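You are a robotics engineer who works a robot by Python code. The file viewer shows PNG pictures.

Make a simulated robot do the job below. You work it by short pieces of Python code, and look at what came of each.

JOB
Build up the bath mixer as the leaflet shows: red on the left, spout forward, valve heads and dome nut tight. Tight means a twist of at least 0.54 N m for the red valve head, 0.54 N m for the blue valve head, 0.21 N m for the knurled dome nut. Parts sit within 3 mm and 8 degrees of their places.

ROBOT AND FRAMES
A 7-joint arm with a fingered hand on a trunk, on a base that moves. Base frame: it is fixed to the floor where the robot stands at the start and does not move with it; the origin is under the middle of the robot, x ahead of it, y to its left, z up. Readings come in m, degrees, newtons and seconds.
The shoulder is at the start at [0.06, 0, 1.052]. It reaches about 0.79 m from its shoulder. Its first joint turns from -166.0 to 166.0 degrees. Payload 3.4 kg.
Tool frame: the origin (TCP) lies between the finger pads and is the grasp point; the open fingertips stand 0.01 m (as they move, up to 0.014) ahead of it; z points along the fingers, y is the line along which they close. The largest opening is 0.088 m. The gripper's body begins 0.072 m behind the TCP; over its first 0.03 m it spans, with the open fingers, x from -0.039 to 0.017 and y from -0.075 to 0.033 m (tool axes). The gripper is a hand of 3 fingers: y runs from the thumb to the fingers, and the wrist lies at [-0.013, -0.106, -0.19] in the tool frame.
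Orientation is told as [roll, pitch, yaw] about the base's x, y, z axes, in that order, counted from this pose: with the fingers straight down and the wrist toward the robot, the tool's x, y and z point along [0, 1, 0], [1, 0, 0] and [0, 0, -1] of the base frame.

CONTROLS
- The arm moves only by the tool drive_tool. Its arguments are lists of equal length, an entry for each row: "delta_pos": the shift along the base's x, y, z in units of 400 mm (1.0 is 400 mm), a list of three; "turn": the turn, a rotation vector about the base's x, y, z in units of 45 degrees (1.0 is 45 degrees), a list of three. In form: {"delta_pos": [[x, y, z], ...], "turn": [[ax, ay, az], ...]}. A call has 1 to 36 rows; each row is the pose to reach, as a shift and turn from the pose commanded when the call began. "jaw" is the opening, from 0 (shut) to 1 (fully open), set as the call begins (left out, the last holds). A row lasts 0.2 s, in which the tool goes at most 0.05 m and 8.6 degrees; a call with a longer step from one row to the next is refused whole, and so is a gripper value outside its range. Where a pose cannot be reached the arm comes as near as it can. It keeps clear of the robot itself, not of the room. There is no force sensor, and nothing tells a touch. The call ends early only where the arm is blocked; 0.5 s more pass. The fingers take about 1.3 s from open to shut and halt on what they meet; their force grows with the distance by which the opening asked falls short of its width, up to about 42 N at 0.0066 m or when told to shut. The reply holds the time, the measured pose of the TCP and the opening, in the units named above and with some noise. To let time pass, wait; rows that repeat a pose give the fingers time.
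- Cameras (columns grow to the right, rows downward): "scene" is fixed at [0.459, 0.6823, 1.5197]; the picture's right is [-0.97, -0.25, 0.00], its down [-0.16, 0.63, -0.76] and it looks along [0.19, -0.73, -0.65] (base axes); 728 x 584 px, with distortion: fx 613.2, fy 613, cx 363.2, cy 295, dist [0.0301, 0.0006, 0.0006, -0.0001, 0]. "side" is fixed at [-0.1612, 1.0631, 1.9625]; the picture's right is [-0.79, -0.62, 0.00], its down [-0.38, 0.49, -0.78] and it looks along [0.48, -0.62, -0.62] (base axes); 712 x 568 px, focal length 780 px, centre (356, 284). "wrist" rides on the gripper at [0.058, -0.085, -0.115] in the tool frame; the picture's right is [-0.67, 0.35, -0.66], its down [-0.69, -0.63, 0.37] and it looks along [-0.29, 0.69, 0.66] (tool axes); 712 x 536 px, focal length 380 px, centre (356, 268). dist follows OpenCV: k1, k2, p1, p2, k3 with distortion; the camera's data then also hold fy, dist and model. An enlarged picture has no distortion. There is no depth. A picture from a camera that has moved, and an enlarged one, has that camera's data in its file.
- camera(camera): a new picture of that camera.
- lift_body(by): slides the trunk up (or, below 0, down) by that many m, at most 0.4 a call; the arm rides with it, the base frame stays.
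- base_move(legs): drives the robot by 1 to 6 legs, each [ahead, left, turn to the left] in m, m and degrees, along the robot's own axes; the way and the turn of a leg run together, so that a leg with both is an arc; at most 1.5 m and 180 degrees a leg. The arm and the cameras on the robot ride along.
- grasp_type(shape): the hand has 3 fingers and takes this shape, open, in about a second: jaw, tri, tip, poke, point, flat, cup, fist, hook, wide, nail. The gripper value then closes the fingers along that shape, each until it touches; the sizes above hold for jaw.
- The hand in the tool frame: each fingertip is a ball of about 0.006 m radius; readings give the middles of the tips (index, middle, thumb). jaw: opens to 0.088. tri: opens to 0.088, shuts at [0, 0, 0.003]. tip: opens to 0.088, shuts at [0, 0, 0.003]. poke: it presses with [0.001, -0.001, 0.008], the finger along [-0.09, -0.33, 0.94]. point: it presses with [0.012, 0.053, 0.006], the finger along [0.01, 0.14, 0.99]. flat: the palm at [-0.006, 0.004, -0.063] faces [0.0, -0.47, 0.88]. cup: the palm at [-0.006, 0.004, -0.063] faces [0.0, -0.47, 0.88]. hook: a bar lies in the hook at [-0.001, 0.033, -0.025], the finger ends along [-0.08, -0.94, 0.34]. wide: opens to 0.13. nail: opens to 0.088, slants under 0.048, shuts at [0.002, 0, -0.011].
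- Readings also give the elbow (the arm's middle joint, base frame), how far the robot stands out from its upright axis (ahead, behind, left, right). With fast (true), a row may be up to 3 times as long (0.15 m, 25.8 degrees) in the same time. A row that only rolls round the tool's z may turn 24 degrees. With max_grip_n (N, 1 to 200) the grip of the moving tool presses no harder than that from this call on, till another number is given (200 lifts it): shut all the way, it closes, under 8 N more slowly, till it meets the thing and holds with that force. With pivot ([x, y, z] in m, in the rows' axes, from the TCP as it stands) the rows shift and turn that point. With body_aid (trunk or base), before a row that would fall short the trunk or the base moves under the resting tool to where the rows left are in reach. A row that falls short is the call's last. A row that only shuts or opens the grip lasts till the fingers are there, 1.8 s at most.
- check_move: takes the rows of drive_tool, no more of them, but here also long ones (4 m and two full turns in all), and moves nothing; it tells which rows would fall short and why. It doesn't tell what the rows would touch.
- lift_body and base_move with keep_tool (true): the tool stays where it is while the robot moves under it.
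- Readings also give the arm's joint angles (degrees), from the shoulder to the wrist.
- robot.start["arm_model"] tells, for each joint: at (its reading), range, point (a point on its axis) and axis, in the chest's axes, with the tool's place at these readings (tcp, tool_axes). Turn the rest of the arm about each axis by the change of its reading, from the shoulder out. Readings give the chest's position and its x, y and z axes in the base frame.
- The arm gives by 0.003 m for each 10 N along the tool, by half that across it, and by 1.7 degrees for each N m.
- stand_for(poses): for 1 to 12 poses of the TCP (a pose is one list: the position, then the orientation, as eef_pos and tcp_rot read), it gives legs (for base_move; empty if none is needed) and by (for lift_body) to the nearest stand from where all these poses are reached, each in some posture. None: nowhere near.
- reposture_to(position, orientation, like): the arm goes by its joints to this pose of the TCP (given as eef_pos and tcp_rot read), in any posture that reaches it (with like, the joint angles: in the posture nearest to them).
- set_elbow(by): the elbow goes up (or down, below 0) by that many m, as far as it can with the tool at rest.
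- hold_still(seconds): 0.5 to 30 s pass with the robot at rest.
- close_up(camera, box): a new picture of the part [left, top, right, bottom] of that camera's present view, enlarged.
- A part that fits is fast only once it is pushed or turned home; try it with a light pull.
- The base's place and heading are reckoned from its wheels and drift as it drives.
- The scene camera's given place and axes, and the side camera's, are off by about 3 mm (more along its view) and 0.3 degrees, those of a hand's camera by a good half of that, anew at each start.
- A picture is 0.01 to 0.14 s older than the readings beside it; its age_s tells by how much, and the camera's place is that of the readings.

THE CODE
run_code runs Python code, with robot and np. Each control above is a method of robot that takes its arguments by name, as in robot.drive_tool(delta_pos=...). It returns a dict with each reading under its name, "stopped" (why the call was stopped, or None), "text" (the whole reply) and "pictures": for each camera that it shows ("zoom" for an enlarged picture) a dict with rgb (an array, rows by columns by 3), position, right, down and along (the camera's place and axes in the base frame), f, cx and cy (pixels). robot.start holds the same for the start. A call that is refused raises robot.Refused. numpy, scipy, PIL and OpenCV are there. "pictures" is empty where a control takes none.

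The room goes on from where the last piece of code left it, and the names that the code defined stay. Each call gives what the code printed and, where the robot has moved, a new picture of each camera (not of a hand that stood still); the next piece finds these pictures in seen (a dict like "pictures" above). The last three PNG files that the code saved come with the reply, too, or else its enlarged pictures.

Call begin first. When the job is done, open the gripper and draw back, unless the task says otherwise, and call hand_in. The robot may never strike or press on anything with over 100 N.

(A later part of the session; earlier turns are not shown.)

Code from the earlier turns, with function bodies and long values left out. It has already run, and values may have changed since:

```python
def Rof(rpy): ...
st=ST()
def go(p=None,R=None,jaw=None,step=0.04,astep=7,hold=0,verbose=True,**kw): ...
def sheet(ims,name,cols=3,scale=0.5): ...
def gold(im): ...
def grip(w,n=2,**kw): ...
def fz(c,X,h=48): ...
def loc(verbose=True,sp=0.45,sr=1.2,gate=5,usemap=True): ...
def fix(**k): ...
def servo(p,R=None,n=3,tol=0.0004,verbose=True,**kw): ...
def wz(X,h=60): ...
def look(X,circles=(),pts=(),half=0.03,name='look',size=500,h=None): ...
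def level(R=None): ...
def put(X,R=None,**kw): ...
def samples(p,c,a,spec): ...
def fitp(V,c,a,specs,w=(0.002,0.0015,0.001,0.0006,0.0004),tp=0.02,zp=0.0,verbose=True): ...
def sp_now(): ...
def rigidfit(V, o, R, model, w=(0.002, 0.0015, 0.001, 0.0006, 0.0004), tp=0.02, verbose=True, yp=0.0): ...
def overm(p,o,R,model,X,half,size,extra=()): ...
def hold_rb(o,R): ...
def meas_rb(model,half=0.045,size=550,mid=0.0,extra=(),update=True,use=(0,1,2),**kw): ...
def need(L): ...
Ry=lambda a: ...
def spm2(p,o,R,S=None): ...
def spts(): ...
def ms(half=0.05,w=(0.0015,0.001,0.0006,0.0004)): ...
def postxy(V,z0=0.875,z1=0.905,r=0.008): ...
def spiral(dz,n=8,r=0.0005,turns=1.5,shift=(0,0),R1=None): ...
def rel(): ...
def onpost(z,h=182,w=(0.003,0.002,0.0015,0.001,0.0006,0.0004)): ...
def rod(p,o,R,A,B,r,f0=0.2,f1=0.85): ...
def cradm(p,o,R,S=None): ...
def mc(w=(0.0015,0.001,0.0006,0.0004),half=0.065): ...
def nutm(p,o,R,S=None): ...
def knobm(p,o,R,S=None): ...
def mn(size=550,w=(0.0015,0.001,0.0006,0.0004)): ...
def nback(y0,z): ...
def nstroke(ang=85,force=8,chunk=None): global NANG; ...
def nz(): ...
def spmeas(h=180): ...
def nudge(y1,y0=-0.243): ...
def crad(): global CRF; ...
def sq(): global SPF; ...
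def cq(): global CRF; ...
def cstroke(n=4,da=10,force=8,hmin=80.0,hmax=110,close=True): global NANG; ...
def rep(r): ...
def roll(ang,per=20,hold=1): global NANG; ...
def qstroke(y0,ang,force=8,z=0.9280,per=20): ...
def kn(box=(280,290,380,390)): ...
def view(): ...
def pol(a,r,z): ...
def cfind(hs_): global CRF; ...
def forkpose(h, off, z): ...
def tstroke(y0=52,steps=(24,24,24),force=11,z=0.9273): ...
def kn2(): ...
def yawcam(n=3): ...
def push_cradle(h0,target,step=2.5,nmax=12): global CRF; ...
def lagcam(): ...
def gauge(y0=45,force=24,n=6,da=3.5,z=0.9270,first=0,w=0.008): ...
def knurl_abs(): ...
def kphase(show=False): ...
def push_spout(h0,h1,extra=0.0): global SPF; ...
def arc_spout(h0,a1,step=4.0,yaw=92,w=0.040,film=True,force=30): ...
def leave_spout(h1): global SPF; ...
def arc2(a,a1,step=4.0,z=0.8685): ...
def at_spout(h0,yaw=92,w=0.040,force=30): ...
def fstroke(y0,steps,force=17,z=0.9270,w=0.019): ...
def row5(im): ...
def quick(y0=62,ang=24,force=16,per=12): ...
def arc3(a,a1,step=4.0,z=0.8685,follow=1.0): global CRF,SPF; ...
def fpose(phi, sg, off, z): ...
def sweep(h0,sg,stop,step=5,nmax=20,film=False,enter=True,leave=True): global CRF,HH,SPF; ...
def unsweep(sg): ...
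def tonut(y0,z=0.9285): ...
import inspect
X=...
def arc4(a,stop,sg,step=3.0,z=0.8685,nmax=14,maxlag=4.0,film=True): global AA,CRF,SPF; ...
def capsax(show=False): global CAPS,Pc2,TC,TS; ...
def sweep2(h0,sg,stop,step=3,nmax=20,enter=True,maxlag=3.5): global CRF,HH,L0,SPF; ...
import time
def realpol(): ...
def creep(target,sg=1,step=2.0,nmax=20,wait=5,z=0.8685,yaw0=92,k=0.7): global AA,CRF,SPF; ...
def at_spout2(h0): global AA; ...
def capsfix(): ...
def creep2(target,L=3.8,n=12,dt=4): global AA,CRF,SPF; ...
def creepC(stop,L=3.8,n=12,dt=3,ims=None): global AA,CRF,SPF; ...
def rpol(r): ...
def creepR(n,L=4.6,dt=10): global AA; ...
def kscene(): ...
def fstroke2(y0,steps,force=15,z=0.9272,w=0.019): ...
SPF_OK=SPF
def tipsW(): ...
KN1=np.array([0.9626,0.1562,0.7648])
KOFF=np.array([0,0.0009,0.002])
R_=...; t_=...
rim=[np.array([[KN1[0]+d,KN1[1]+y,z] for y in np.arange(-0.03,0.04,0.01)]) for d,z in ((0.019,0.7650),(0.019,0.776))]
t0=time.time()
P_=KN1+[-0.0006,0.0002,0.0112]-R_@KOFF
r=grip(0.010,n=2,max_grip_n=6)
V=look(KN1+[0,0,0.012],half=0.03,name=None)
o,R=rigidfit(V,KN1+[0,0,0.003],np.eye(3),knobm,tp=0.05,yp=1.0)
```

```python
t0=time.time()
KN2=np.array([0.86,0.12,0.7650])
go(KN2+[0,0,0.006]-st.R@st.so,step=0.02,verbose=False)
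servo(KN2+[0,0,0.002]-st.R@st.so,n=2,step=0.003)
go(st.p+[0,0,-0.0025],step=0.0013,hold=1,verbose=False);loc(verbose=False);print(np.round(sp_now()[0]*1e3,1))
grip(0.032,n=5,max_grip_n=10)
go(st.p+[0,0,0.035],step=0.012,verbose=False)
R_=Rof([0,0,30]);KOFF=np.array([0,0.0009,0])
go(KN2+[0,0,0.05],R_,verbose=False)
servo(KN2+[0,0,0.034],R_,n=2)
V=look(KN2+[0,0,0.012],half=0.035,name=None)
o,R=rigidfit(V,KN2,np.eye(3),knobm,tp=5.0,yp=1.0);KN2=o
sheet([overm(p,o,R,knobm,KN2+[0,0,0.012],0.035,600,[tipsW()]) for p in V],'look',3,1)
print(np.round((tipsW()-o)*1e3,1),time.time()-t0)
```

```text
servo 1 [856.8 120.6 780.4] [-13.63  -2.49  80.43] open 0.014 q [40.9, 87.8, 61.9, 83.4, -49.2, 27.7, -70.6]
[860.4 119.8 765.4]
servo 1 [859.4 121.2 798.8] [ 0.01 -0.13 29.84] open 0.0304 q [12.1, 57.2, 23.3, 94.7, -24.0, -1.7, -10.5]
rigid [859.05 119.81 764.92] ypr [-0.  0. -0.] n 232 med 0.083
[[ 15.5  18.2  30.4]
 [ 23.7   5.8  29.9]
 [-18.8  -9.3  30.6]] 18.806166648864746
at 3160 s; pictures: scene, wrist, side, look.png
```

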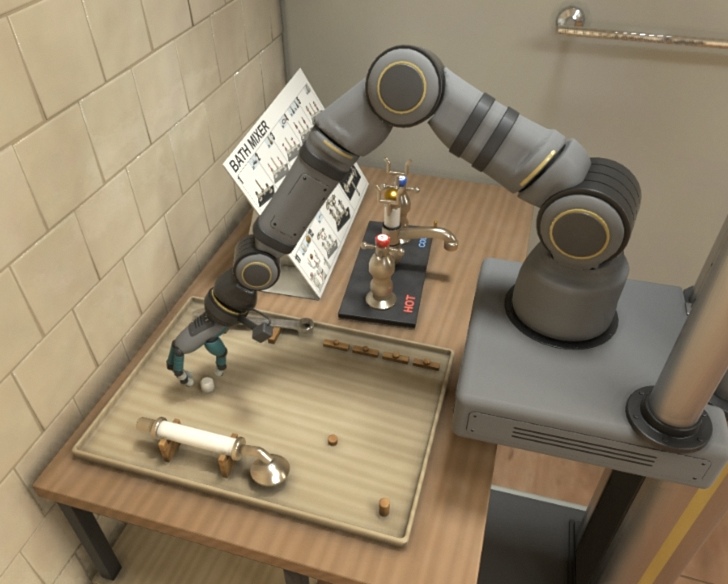

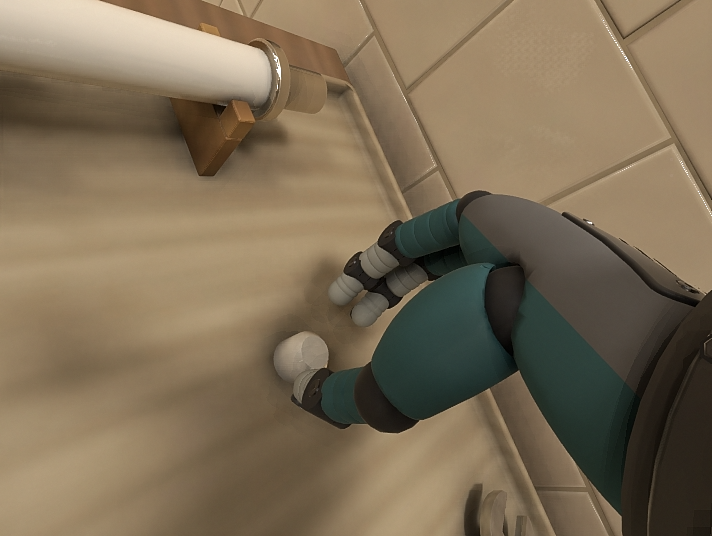

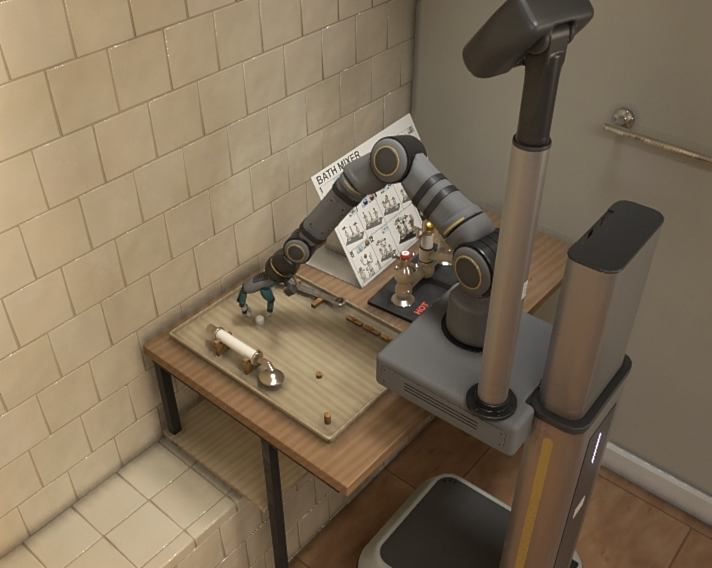

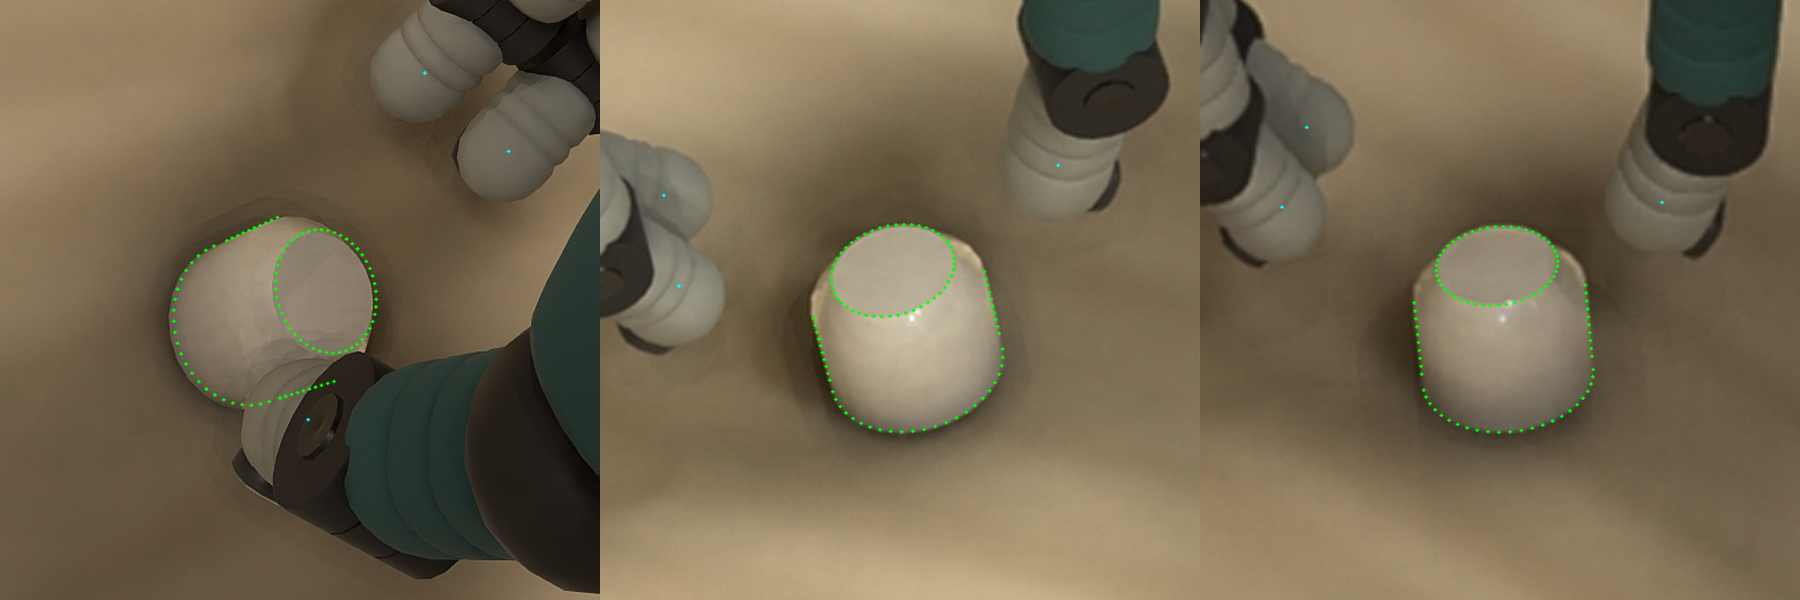

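```python
t0=time.time()
P_=np.r_[KN2[:2],0.7770]-R_@KOFF
servo(P_+[0,0,0.008],R_,n=1,step=0.008);servo(P_,R_,n=2,step=0.004)
print(np.round((tipsW()-KN2)*1e3,1))
r=grip(0.008,n=5,max_grip_n=4);print(r['opening'],r['fingertips'])
r=grip(0.008,n=2,max_grip_n=9);print(r['opening'],r['fingertips'])
loc(verbose=False);hold_rb(KN2,np.eye(3))
go(st.p+[0,0,0.03],step=0.008,hold=1,verbose=False);loc(verbose=False)
o,R=meas_rb(knobm,half=0.025,mid=0.009,size=600,tp=0.05,yp=1.0,extra=[tipsW()])
print(np.round((tipsW()-o)*1e3,1),np.round(st.so*1e3,1),np.round(st.ha,3),time.time()-t0)
```

```text
servo 0 [858.6 117.9 784.8] [-0.03 -0.07 29.82] open 0.0304 q [11.9, 59.3, 22.5, 94.0, -24.3, -3.1, -10.9]
servo 1 [859.5 119.7 777. ] [-0.04 -0.1  29.75] open 0.0304 q [11.2, 60.5, 21.9, 93.2, -24.2, -3.8, -10.9]
[[ 15.6  16.8   8.6]
 [ 23.8   4.3   8.1]
 [-18.7 -10.8   8.8]]
0.0144 [[0.0081, 0.012, 0.0027], [-0.0081, 0.0132, 0.0033], [0.0, -0.0138, 0.002]]
0.0133 [[0.0083, 0.0122, 0.004], [-0.0069, 0.0126, 0.0024], [0.0004, -0.0133, 0.0017]]
rigid [859.23 121.36 794.66] ypr [-0.02  2.41 -0.94] n 234 med 0.096
[[  6.2  12.9   7.7]
 [ 13.7  -0.1   8.9]
 [-12.4  -6.6   9.5]] [ 0.   0.7 11.2] [-0.007  0.047 -0.999] 14.608532428741455
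at 3166 s; pictures: scene, wrist, side, look.png
```

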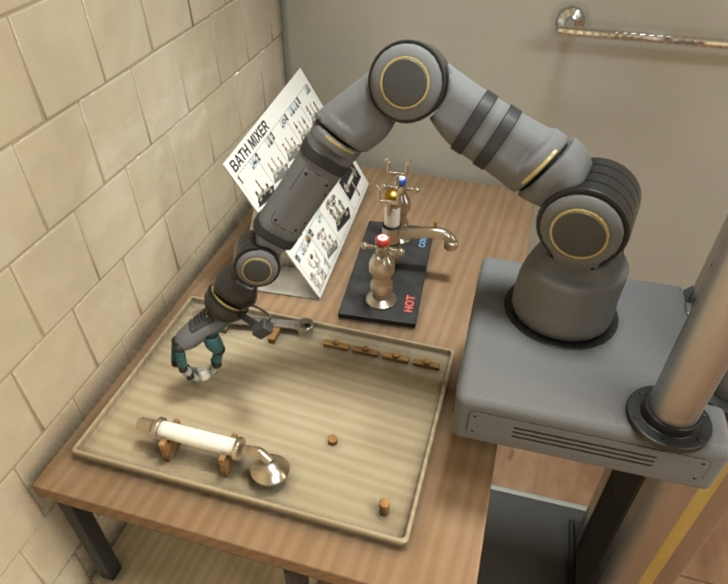

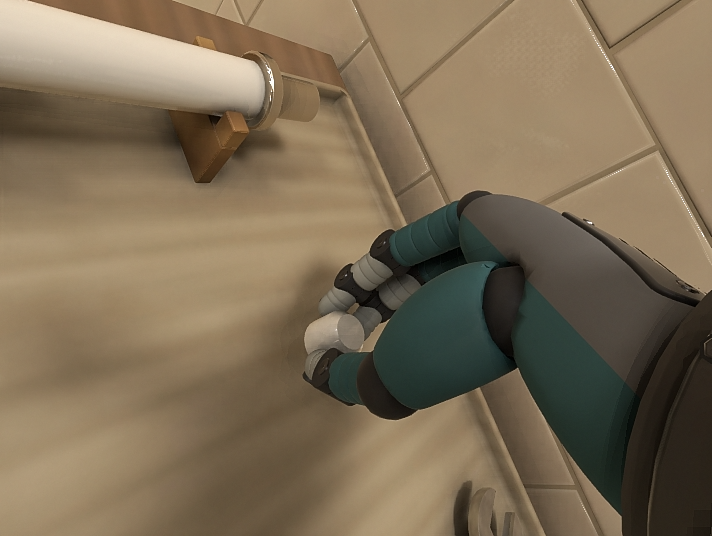

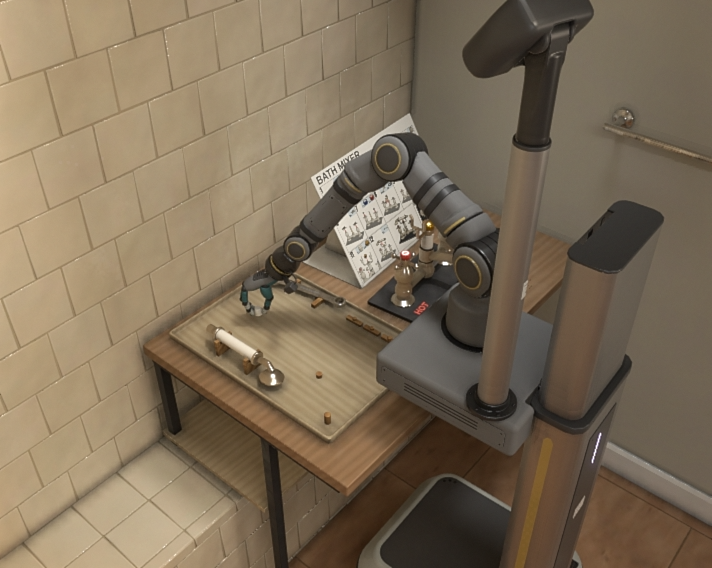

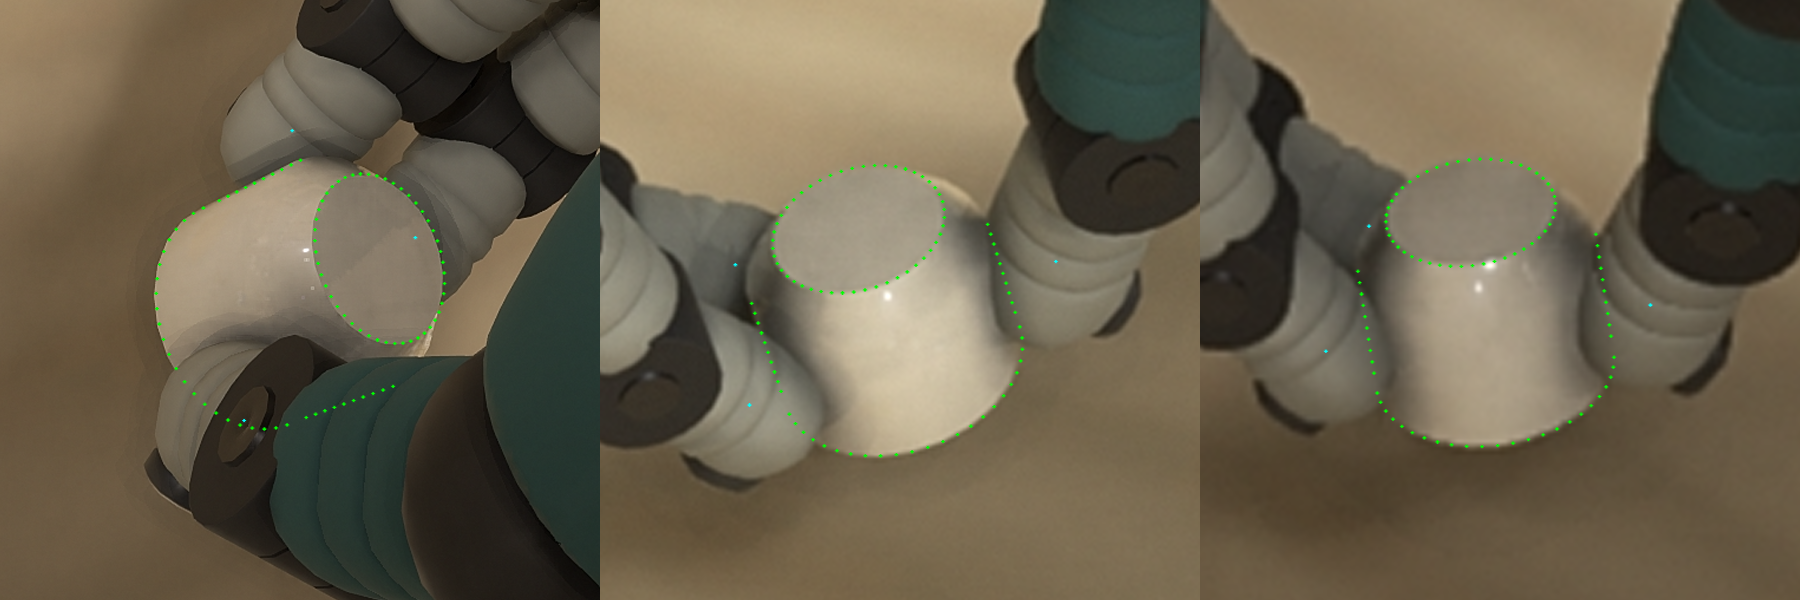

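```python
t0=time.time()
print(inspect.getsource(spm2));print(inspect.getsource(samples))
PIN=SPF_OK[0]+SPF_OK[1]@[0.080,0,0.0193];print(PIN)
R_=level(Rof([0,0,30]))
need([([0.80,0.08,0.95],R_),([0.60,0.0,1.03],R_),([0.565,-0.247,1.03],R_),(PIN+[0,0,0.0],R_)])
go([0.82,0.10,0.93],R_,verbose=False);go([0.60,0.0,1.03],R_,verbose=False);go([PIN[0],PIN[1],1.03],R_,verbose=False)
put(PIN+[0,0,0.05],R_,n=1,step=0.02)
put(PIN+[0,0,0.022],R_,n=2,step=0.012)
X=PIN+[0,0,0.012];V=look(X,half=0.03,name=None)
o,R=rigidfit(V,*sp_now(),knobm,tp=0.05,yp=1.0);hold_rb(o,R)
pinc=lambda P:[np.array([P+[0.003*np.cos(a),0.003*np.sin(a),z] for a in np.linspace(0,6.28,16) for z in (-0.003,-0.013)]),np.array([P])]
sheet([overm(p,o,R,knobm,X,0.03,600,pinc(PIN)) for p in V],'look',3,1)
print(np.round(st.so*1e3,1),np.round(st.ha,3),time.time()-t0)
```

```text
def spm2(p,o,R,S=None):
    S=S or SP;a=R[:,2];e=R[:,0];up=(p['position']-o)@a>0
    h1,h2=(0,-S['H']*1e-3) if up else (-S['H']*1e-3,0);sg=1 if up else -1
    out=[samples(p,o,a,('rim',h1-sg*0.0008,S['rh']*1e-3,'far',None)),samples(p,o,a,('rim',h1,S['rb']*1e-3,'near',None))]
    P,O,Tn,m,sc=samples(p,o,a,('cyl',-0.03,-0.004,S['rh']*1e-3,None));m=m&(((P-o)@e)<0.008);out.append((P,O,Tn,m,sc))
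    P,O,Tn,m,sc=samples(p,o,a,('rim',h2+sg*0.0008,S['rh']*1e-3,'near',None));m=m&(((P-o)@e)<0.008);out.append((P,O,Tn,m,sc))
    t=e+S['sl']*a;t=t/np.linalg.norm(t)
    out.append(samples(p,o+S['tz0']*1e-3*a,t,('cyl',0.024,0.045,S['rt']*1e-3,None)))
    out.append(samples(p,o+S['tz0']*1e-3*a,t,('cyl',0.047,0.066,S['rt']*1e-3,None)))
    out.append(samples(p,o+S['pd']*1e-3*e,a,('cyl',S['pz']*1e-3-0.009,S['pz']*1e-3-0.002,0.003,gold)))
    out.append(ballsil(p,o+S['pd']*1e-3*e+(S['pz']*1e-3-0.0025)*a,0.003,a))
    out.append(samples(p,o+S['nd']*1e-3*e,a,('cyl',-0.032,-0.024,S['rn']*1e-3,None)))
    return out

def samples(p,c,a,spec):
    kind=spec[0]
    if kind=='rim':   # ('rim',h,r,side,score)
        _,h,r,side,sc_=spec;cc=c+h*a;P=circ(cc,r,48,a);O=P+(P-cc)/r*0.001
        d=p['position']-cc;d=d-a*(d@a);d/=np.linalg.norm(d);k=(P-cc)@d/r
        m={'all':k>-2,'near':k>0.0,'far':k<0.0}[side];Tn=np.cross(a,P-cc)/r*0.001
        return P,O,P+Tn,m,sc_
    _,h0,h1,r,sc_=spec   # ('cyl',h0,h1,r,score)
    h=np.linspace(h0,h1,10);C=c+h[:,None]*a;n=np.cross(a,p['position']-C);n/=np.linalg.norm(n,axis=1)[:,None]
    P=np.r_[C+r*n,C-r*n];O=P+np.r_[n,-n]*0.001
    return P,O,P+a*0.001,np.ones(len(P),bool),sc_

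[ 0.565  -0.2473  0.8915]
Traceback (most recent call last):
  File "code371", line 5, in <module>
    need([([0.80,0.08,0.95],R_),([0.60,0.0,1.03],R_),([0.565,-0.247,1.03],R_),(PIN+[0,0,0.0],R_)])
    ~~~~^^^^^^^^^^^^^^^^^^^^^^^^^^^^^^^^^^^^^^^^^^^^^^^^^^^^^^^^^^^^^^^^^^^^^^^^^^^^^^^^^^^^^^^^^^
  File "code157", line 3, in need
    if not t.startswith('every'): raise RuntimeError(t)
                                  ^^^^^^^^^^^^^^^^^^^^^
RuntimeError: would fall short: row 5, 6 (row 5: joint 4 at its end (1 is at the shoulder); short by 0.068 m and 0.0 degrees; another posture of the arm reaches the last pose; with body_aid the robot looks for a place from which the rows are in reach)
at 3166 s; pictures: scene, wrist, side
```

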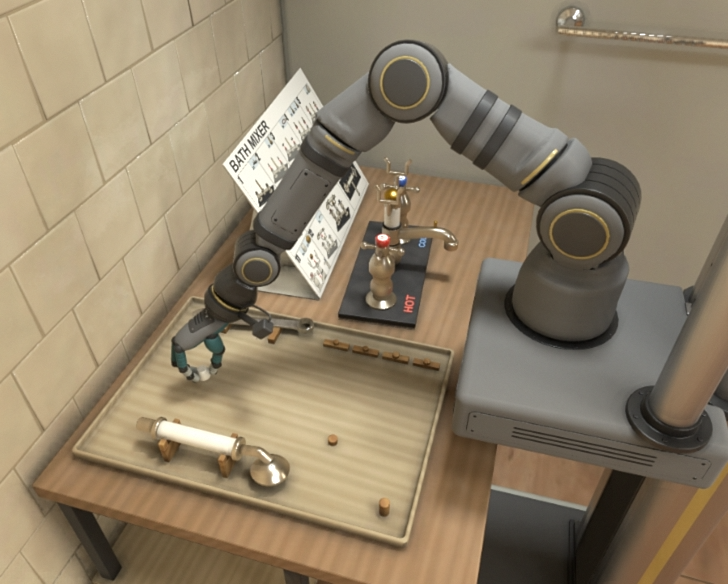

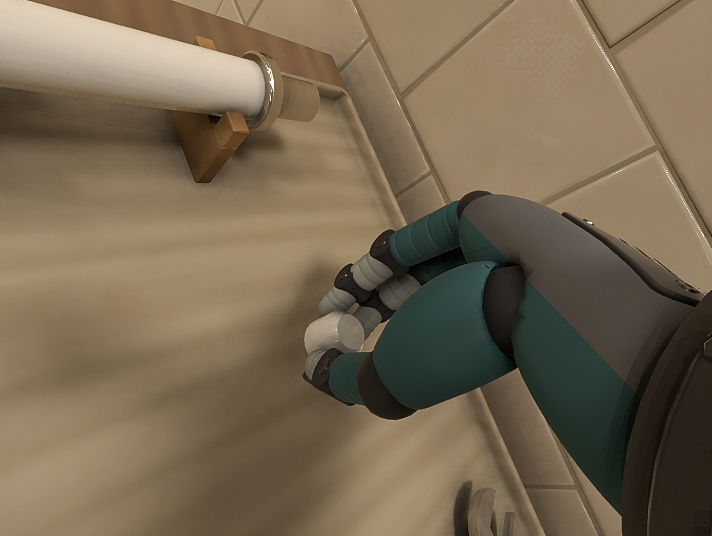

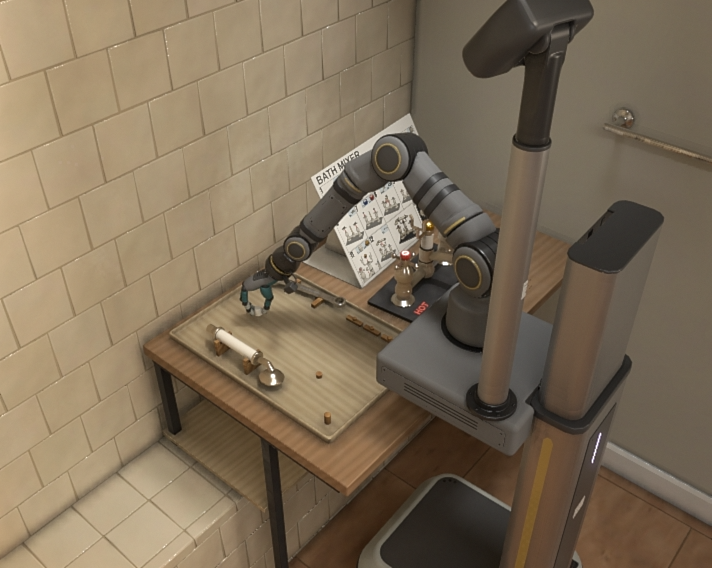

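```python
t0=time.time()
Wp=[[0.82,0.10,0.93],[0.71,-0.04,1.03],[0.63,-0.17,1.04],[PIN[0],PIN[1],1.03]]
need([(w,R_) for w in Wp]+[(PIN+[0,0,-0.005],R_)])
for w in Wp: go(w,R_,verbose=False)
put(PIN+[0,0,0.05],R_,n=1,step=0.02)
put(PIN+[0,0,0.022],R_,n=2,step=0.012)
X=PIN+[0,0,0.012];V=look(X,half=0.03,name=None)
o,R=rigidfit(V,*sp_now(),knobm,tp=0.05,yp=1.0);hold_rb(o,R)
pinc=lambda P:[np.array([P+[0.003*np.cos(a),0.003*np.sin(a),z] for a in np.linspace(0,6.28,16) for z in (-0.003,-0.013)]),np.array([P])]
sheet([overm(p,o,R,knobm,X,0.03,600,pinc(PIN)) for p in V],'look',3,1)
print(np.round(st.so*1e3,1),np.round(st.ha,3),time.time()-t0)
```

```text
servo 0 [ 563.  -246.   952.4] [-0.47 -2.46 30.22] open 0.0132 q [138.1, 66.8, 86.1, 121.1, -34.3, 53.7, -67.8]
servo 1 [ 563.7 -247.7  924.1] [-0.54 -3.02 29.74] open 0.0132 q [136.8, 70.1, 81.7, 121.2, -38.3, 50.7, -68.2]
rigid [ 564.47 -247.47  913.32] ypr [-0.07 -2.36 -1.03] n 167 med 0.064
Traceback (most recent call last):
  File "code372", line 10, in <module>
    sheet([overm(p,o,R,knobm,X,0.03,600,pinc(PIN)) for p in V],'look',3,1)
           ~~~~~^^^^^^^^^^^^^^^^^^^^^^^^^^^^^^^^^^
  File "code154", line 27, in overm
    return dots(p,[np.concatenate([s[0][s[3]] for s in model(p,o,R)])]+list(extra),X,half,size)
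  File "code109", line 14, in dots
    for u,v in (proj(p,S)-o)*s: cv2.circle(im,(int(round(u*8)),int(round(v*8))),9,cols[k%4],-1,cv2.LINE_AA,3)
        ^^^
TypeError: cannot unpack non-iterable numpy.float64 object
at 3176 s; pictures: scene, wrist, side, 10096_zoom.png, 10097_zoom.png, 10098_zoom.png
```

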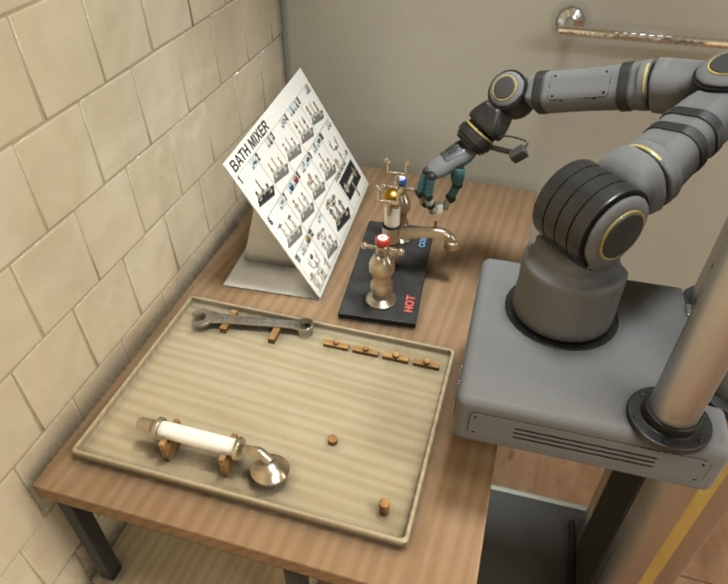

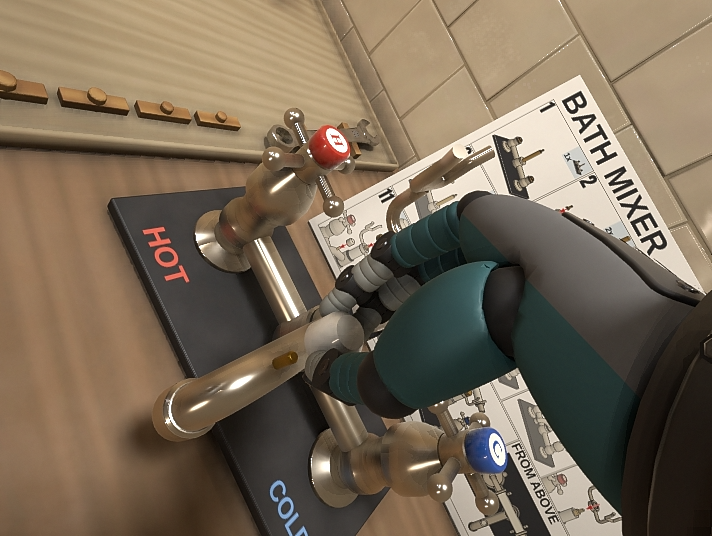

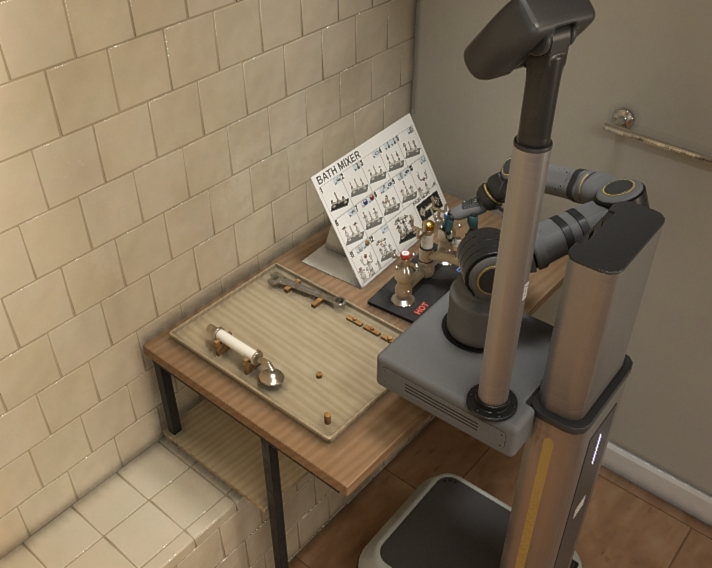

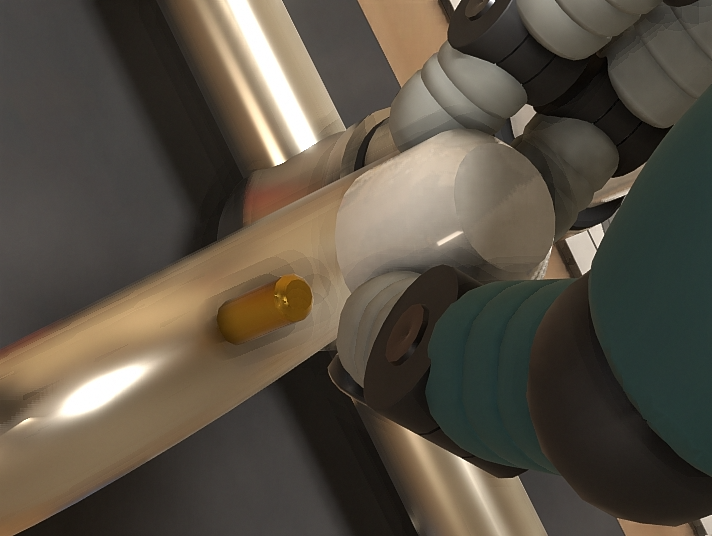

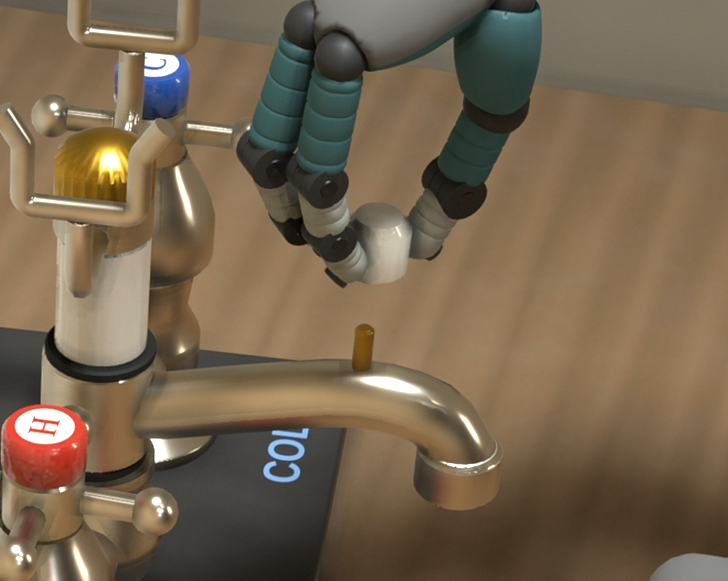

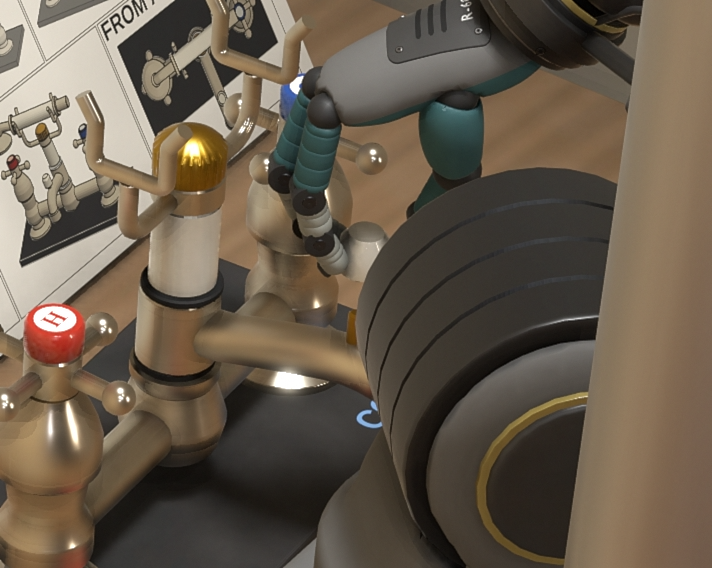

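```python
pinS=[('cyl',-0.012,-0.002,0.003,gold),('rim',-0.0006,0.003,'far',gold)]
def pinknob(X=None,half=0.026,fitpin=True,tp=0.05):
    global PIN2
    loc(verbose=False);X=(PIN+sp_now()[0])/2+[0,0,0.003] if X is None else X
    V=look(X,half=half,name=None)[:2]
    o,R=rigidfit(V,*sp_now(),knobm,tp=tp,yp=1.0,w=(0.0015,0.001,0.0006,0.0004));hold_rb(o,R)
    if fitpin: PIN2,a=fitp(V,PIN,[0,0,1],pinS,tp=5.0,w=(0.0015,0.001,0.0006,0.0004))
    ex=lambda p:[np.concatenate([s[0][s[3]] for s in [samples(p,PIN2,np.array([0,0,1.]),q) for q in pinS]])]
    sheet([overm(p,o,R,knobm,X,half,750,ex(p)) for p in V],'look',2,1)
    print('knob-pin',np.round((o-PIN2)*1e3,2),'axis',np.round(np.degrees(R[:2,2]),1),'so',np.round(st.so*1e3,1),'ha',np.round(st.ha,3))
    return o,R
o,R=pinknob();o,R=pinknob()
```

```text
rigid [ 564.43 -247.5   913.32] ypr [-0.06 -2.19 -1.11] n 130 med 0.052
fitp [ 565.03 -247.37  890.65   -0.     -0.  ] n 91 med 0.1
knob-pin [-0.6  -0.13 22.67] axis [-2.2  1.1] so [-0.   0.2 10.8] ha [ 0.026  0.029 -0.999]
rigid [ 564.43 -247.57  913.27] ypr [-0.05 -2.05 -1.08] n 131 med 0.059
fitp [ 565.05 -247.45  890.61   -0.     -0.  ] n 91 med 0.092
knob-pin [-0.62 -0.12 22.66] axis [-2.   1.1] so [-0.   0.2 10.9] ha [ 0.025  0.031 -0.999]
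at 3176 s; pictures: look.png
```

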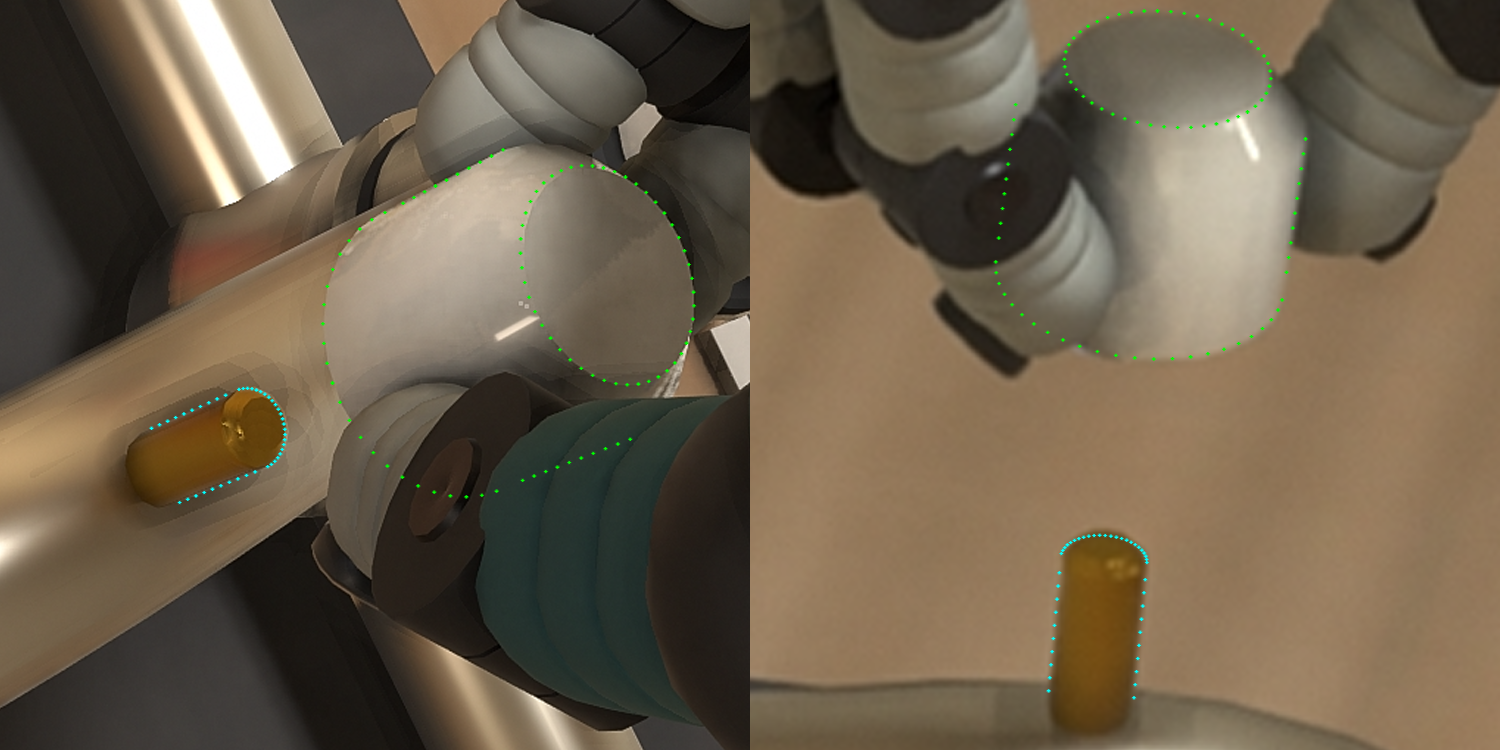

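```python
PT_=np.r_[PIN2[:2],0.8913]
fix(verbose=False);R_=level()
put(PT_+[0,0,0.010],R_,n=2,step=0.006)
o,R=pinknob()
fix(verbose=False);R_=level();PT_=np.r_[PIN2[:2],0.8913]
put(PT_+[0,0,0.003],R_,n=3,step=0.003,tol=0.0003)
o,R=pinknob(fitpin=False)
```

```text
servo 1 [ 565.  -247.9  911. ] [ 1.52 -1.65 29.7 ] open 0.0132 q [133.8, 69.9, 79.0, 119.5, -38.8, 50.9, -67.3]
rigid [ 565.27 -247.27  900.23] ypr [-0.05  0.3   0.79] n 142 med 0.066
fitp [ 564.89 -247.04  890.85   -0.      0.  ] n 74 med 0.128
knob-pin [ 0.38 -0.23  9.38] axis [ 0.3 -0.8] so [ 0.   0.2 10.8] ha [ 0.012  0.027 -1.   ]
servo 2 [ 564.9 -246.7  905. ] [ 0.52 -1.38 29.68] open 0.0132 q [134.0, 69.9, 78.2, 120.5, -39.9, 49.1, -67.5]
rigid [ 565.37 -246.26  894.09] ypr [-0.1  -0.13 -0.69] n 131 med 0.065
knob-pin [0.48 0.78 3.23] axis [-0.1  0.7] so [-0.   0.2 10.9] ha [ 0.021  0.028 -0.999]
at 3179 s; pictures: scene, wrist, side, look.png
```

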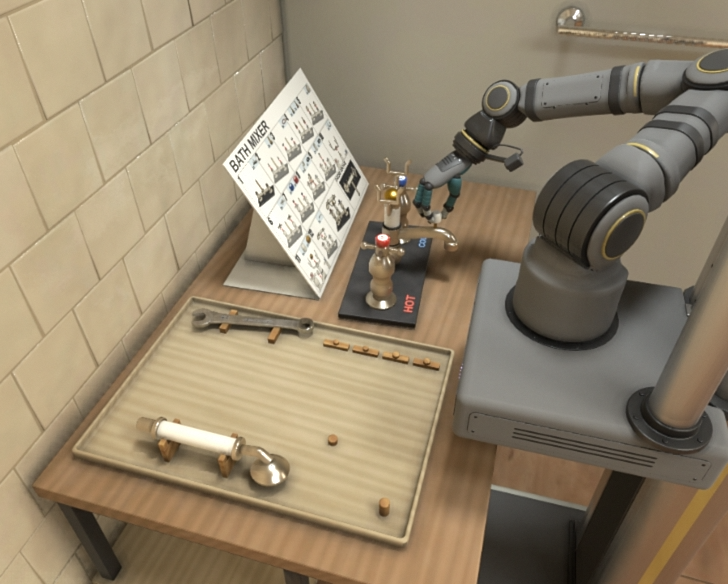

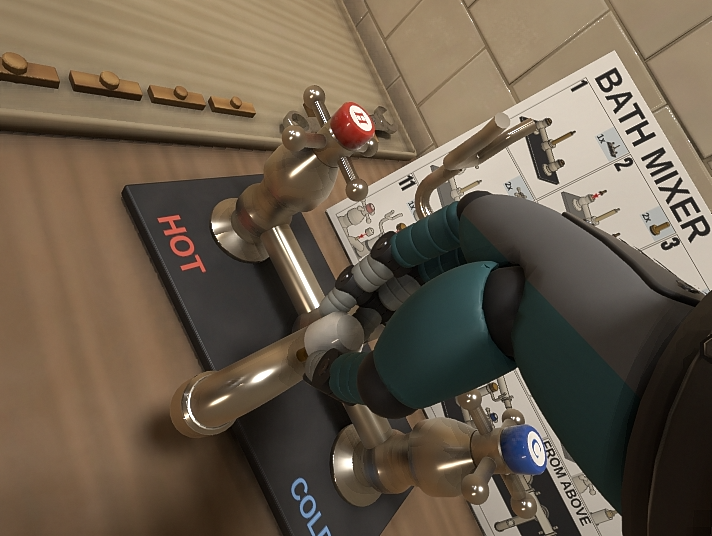

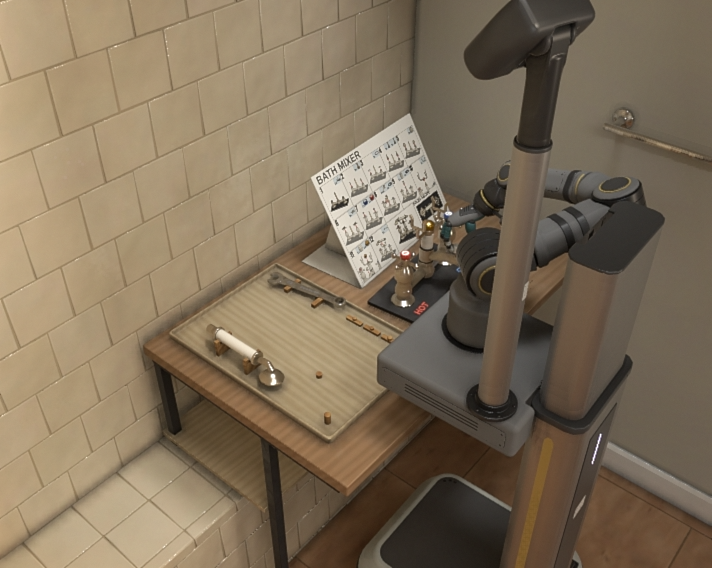

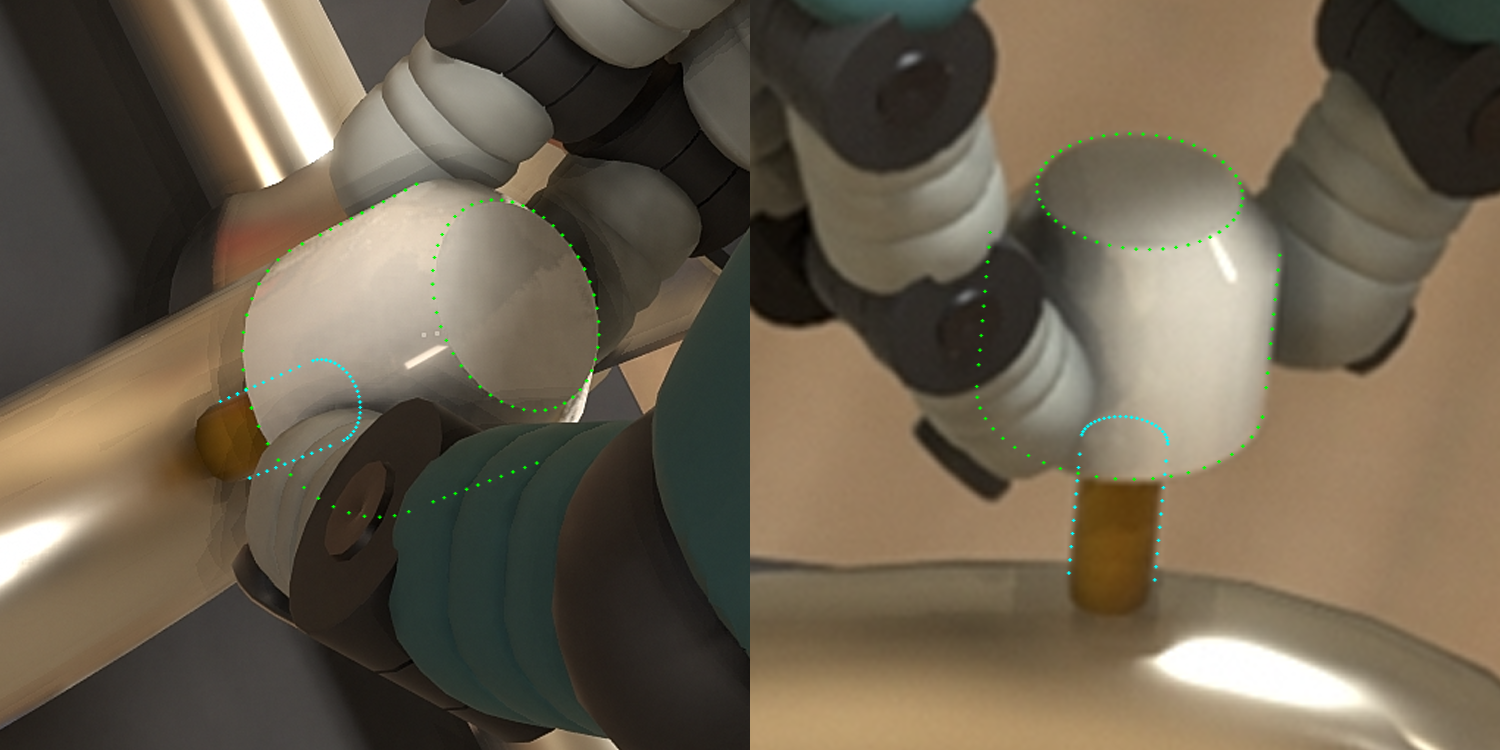

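```python
PIN2=np.array([0.5650,-0.2473,0.8907]);PT_=np.r_[PIN2[:2],0.8913]
fix(verbose=False)
put(PT_+[0,0,0.0012],n=3,step=0.002,tol=0.0003)
print(np.round((sp_now()[0]-PT_)*1e3,2))
e=PT_-sp_now()[0]
spiral(0.0045,n=8,r=0.0004,shift=e[:2])
o,R=pinknob(fitpin=False)
```

```text
servo 2 [ 565.1 -247.7  903.3] [ 0.53 -1.37 29.7 ] open 0.0132 q [133.8, 70.0, 77.9, 120.3, -40.0, 49.0, -67.7]
[ 0.43 -0.1   1.12]
lag [0.5 0.4 0.4]
rigid [ 565.43 -246.61  888.41] ypr [-0.13 -0.37 -0.53] n 137 med 0.063
knob-pin [ 0.43  0.69 -2.29] axis [-0.4  0.5] so [ 0.2  0.2 10.9] ha [ 0.021  0.024 -0.999]
at 3182 s; pictures: scene, wrist, side, look.png
```

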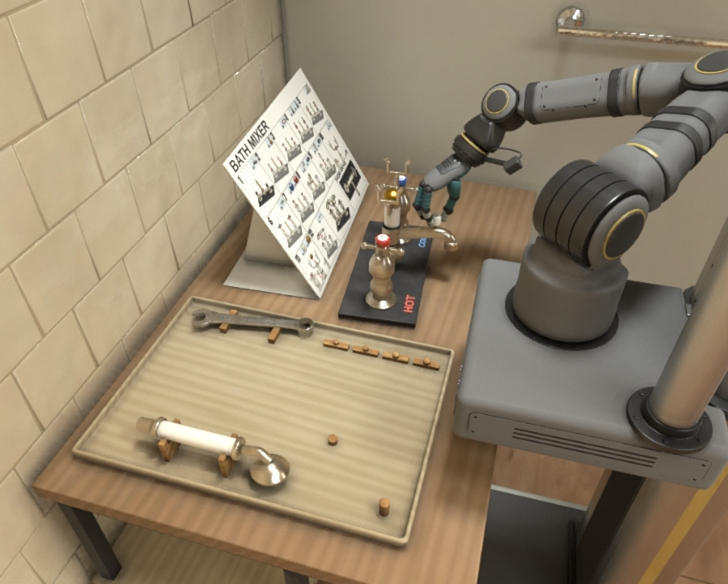

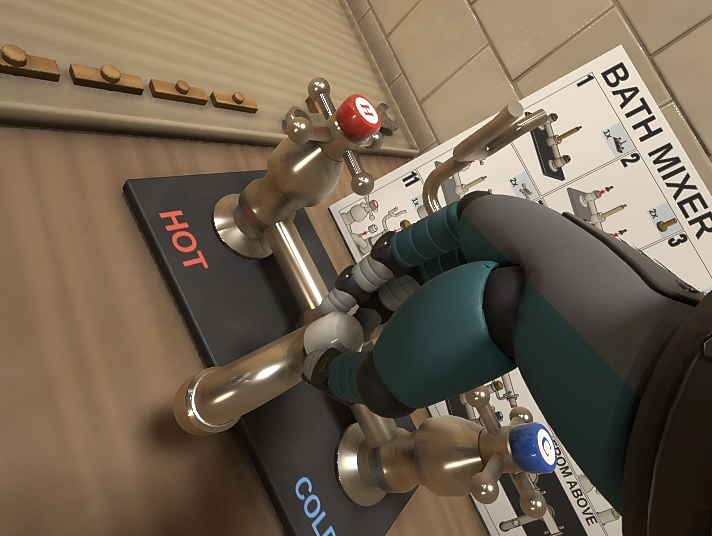

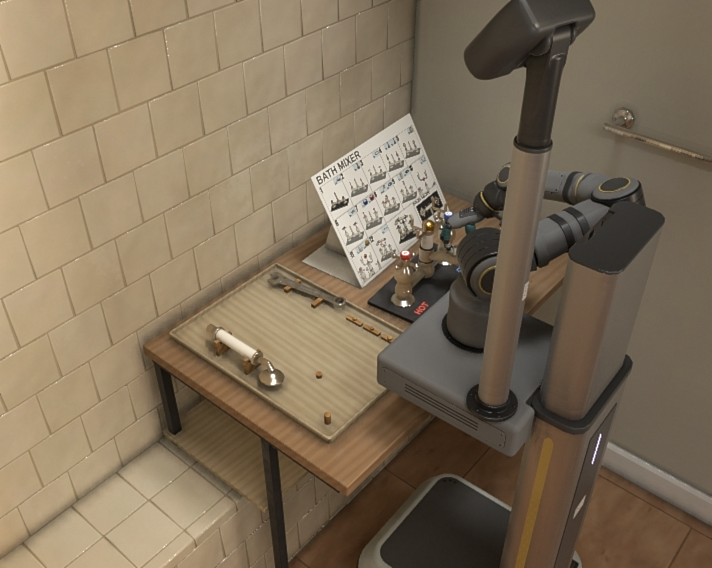

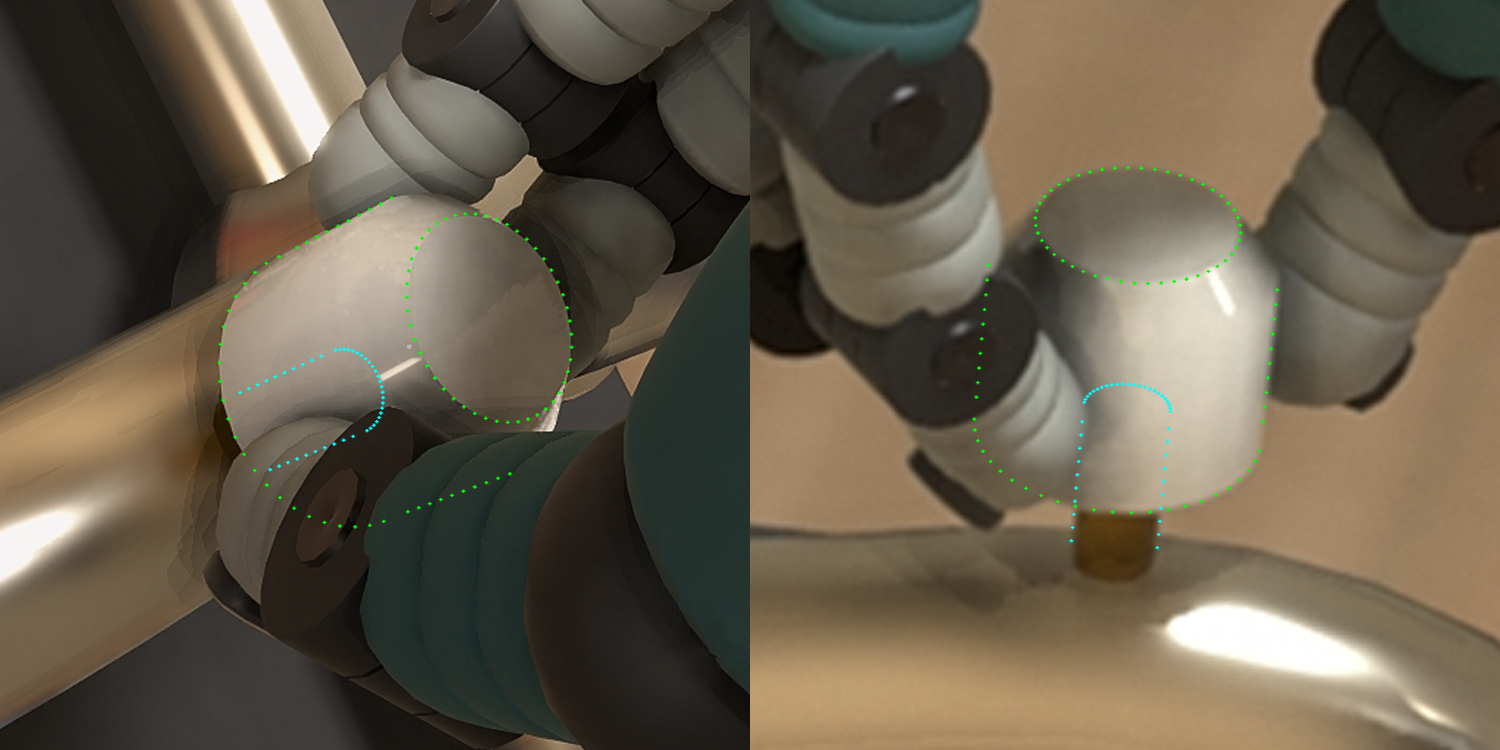

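```python
def kstep(dz,sh=(0,0)):
    r=go(st.p+[sh[0],sh[1],-dz],step=0.001,hold=1,verbose=False);loc(verbose=False)
    V=[wz(sp_now()[0]+[0,0,0.008],60),fz('scene',sp_now()[0]+[0,0,0.008],48)]
    o,R=rigidfit(V,*sp_now(),knobm,tp=0.1,yp=1.0,w=(0.0015,0.001,0.0006,0.0004),verbose=False);hold_rb(o,R)
    lag=(st.mp-st.p)*1e3;print('knob',np.round((o-PT_)*1e3,1),'axis',np.round(np.degrees(R[:2,2]),1),'lag',np.round(lag,1),'so',np.round(st.so*1e3,1),r['opening']);return lag[2]
for i in range(6):
    l=kstep(0.002,(-0.0002,-0.0003) if i==0 else (0,0))
    if l>2.2 or st.so[2]<0.0095: break
o,R=pinknob(fitpin=False)
```

```text
knob [ 0.5 -0.5 -4.5] axis [ 2.2 -1.6] lag [ 0.8 -0.7  1.1] so [ 0.5  0.3 11.2] 0.0125
knob [ 0.4 -0.2 -6.6] axis [ 1.6 -0.8] lag [ 0.6 -0.2  0.9] so [ 0.3  0.3 11. ] 0.0126
knob [ 0.3  0.8 -8.1] axis [ 0.7 -0.9] lag [0.6 0.6 1.3] so [ 0.4  0.3 10.9] 0.0127
knob [ 0.3 -0.7 -9. ] axis [-0.4  0.9] lag [ 0.5 -0.8  1.8] so [ 0.3  0.4 10.3] 0.0128
knob [ 0.3 -0.  -8.7] axis [-0.4  0.7] lag [0.  0.1 3.6] so [-0.1  0.7  9.7] 0.0128
rigid [ 565.3  -247.35  882.63] ypr [-0.03 -0.69 -0.89] n 125 med 0.063
knob-pin [ 0.3  -0.05 -8.07] axis [-0.7  0.9] so [-0.1  0.7  9.7] ha [ 0.028  0.023 -0.999]
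at 3187 s; pictures: scene, wrist, side, look.png
```

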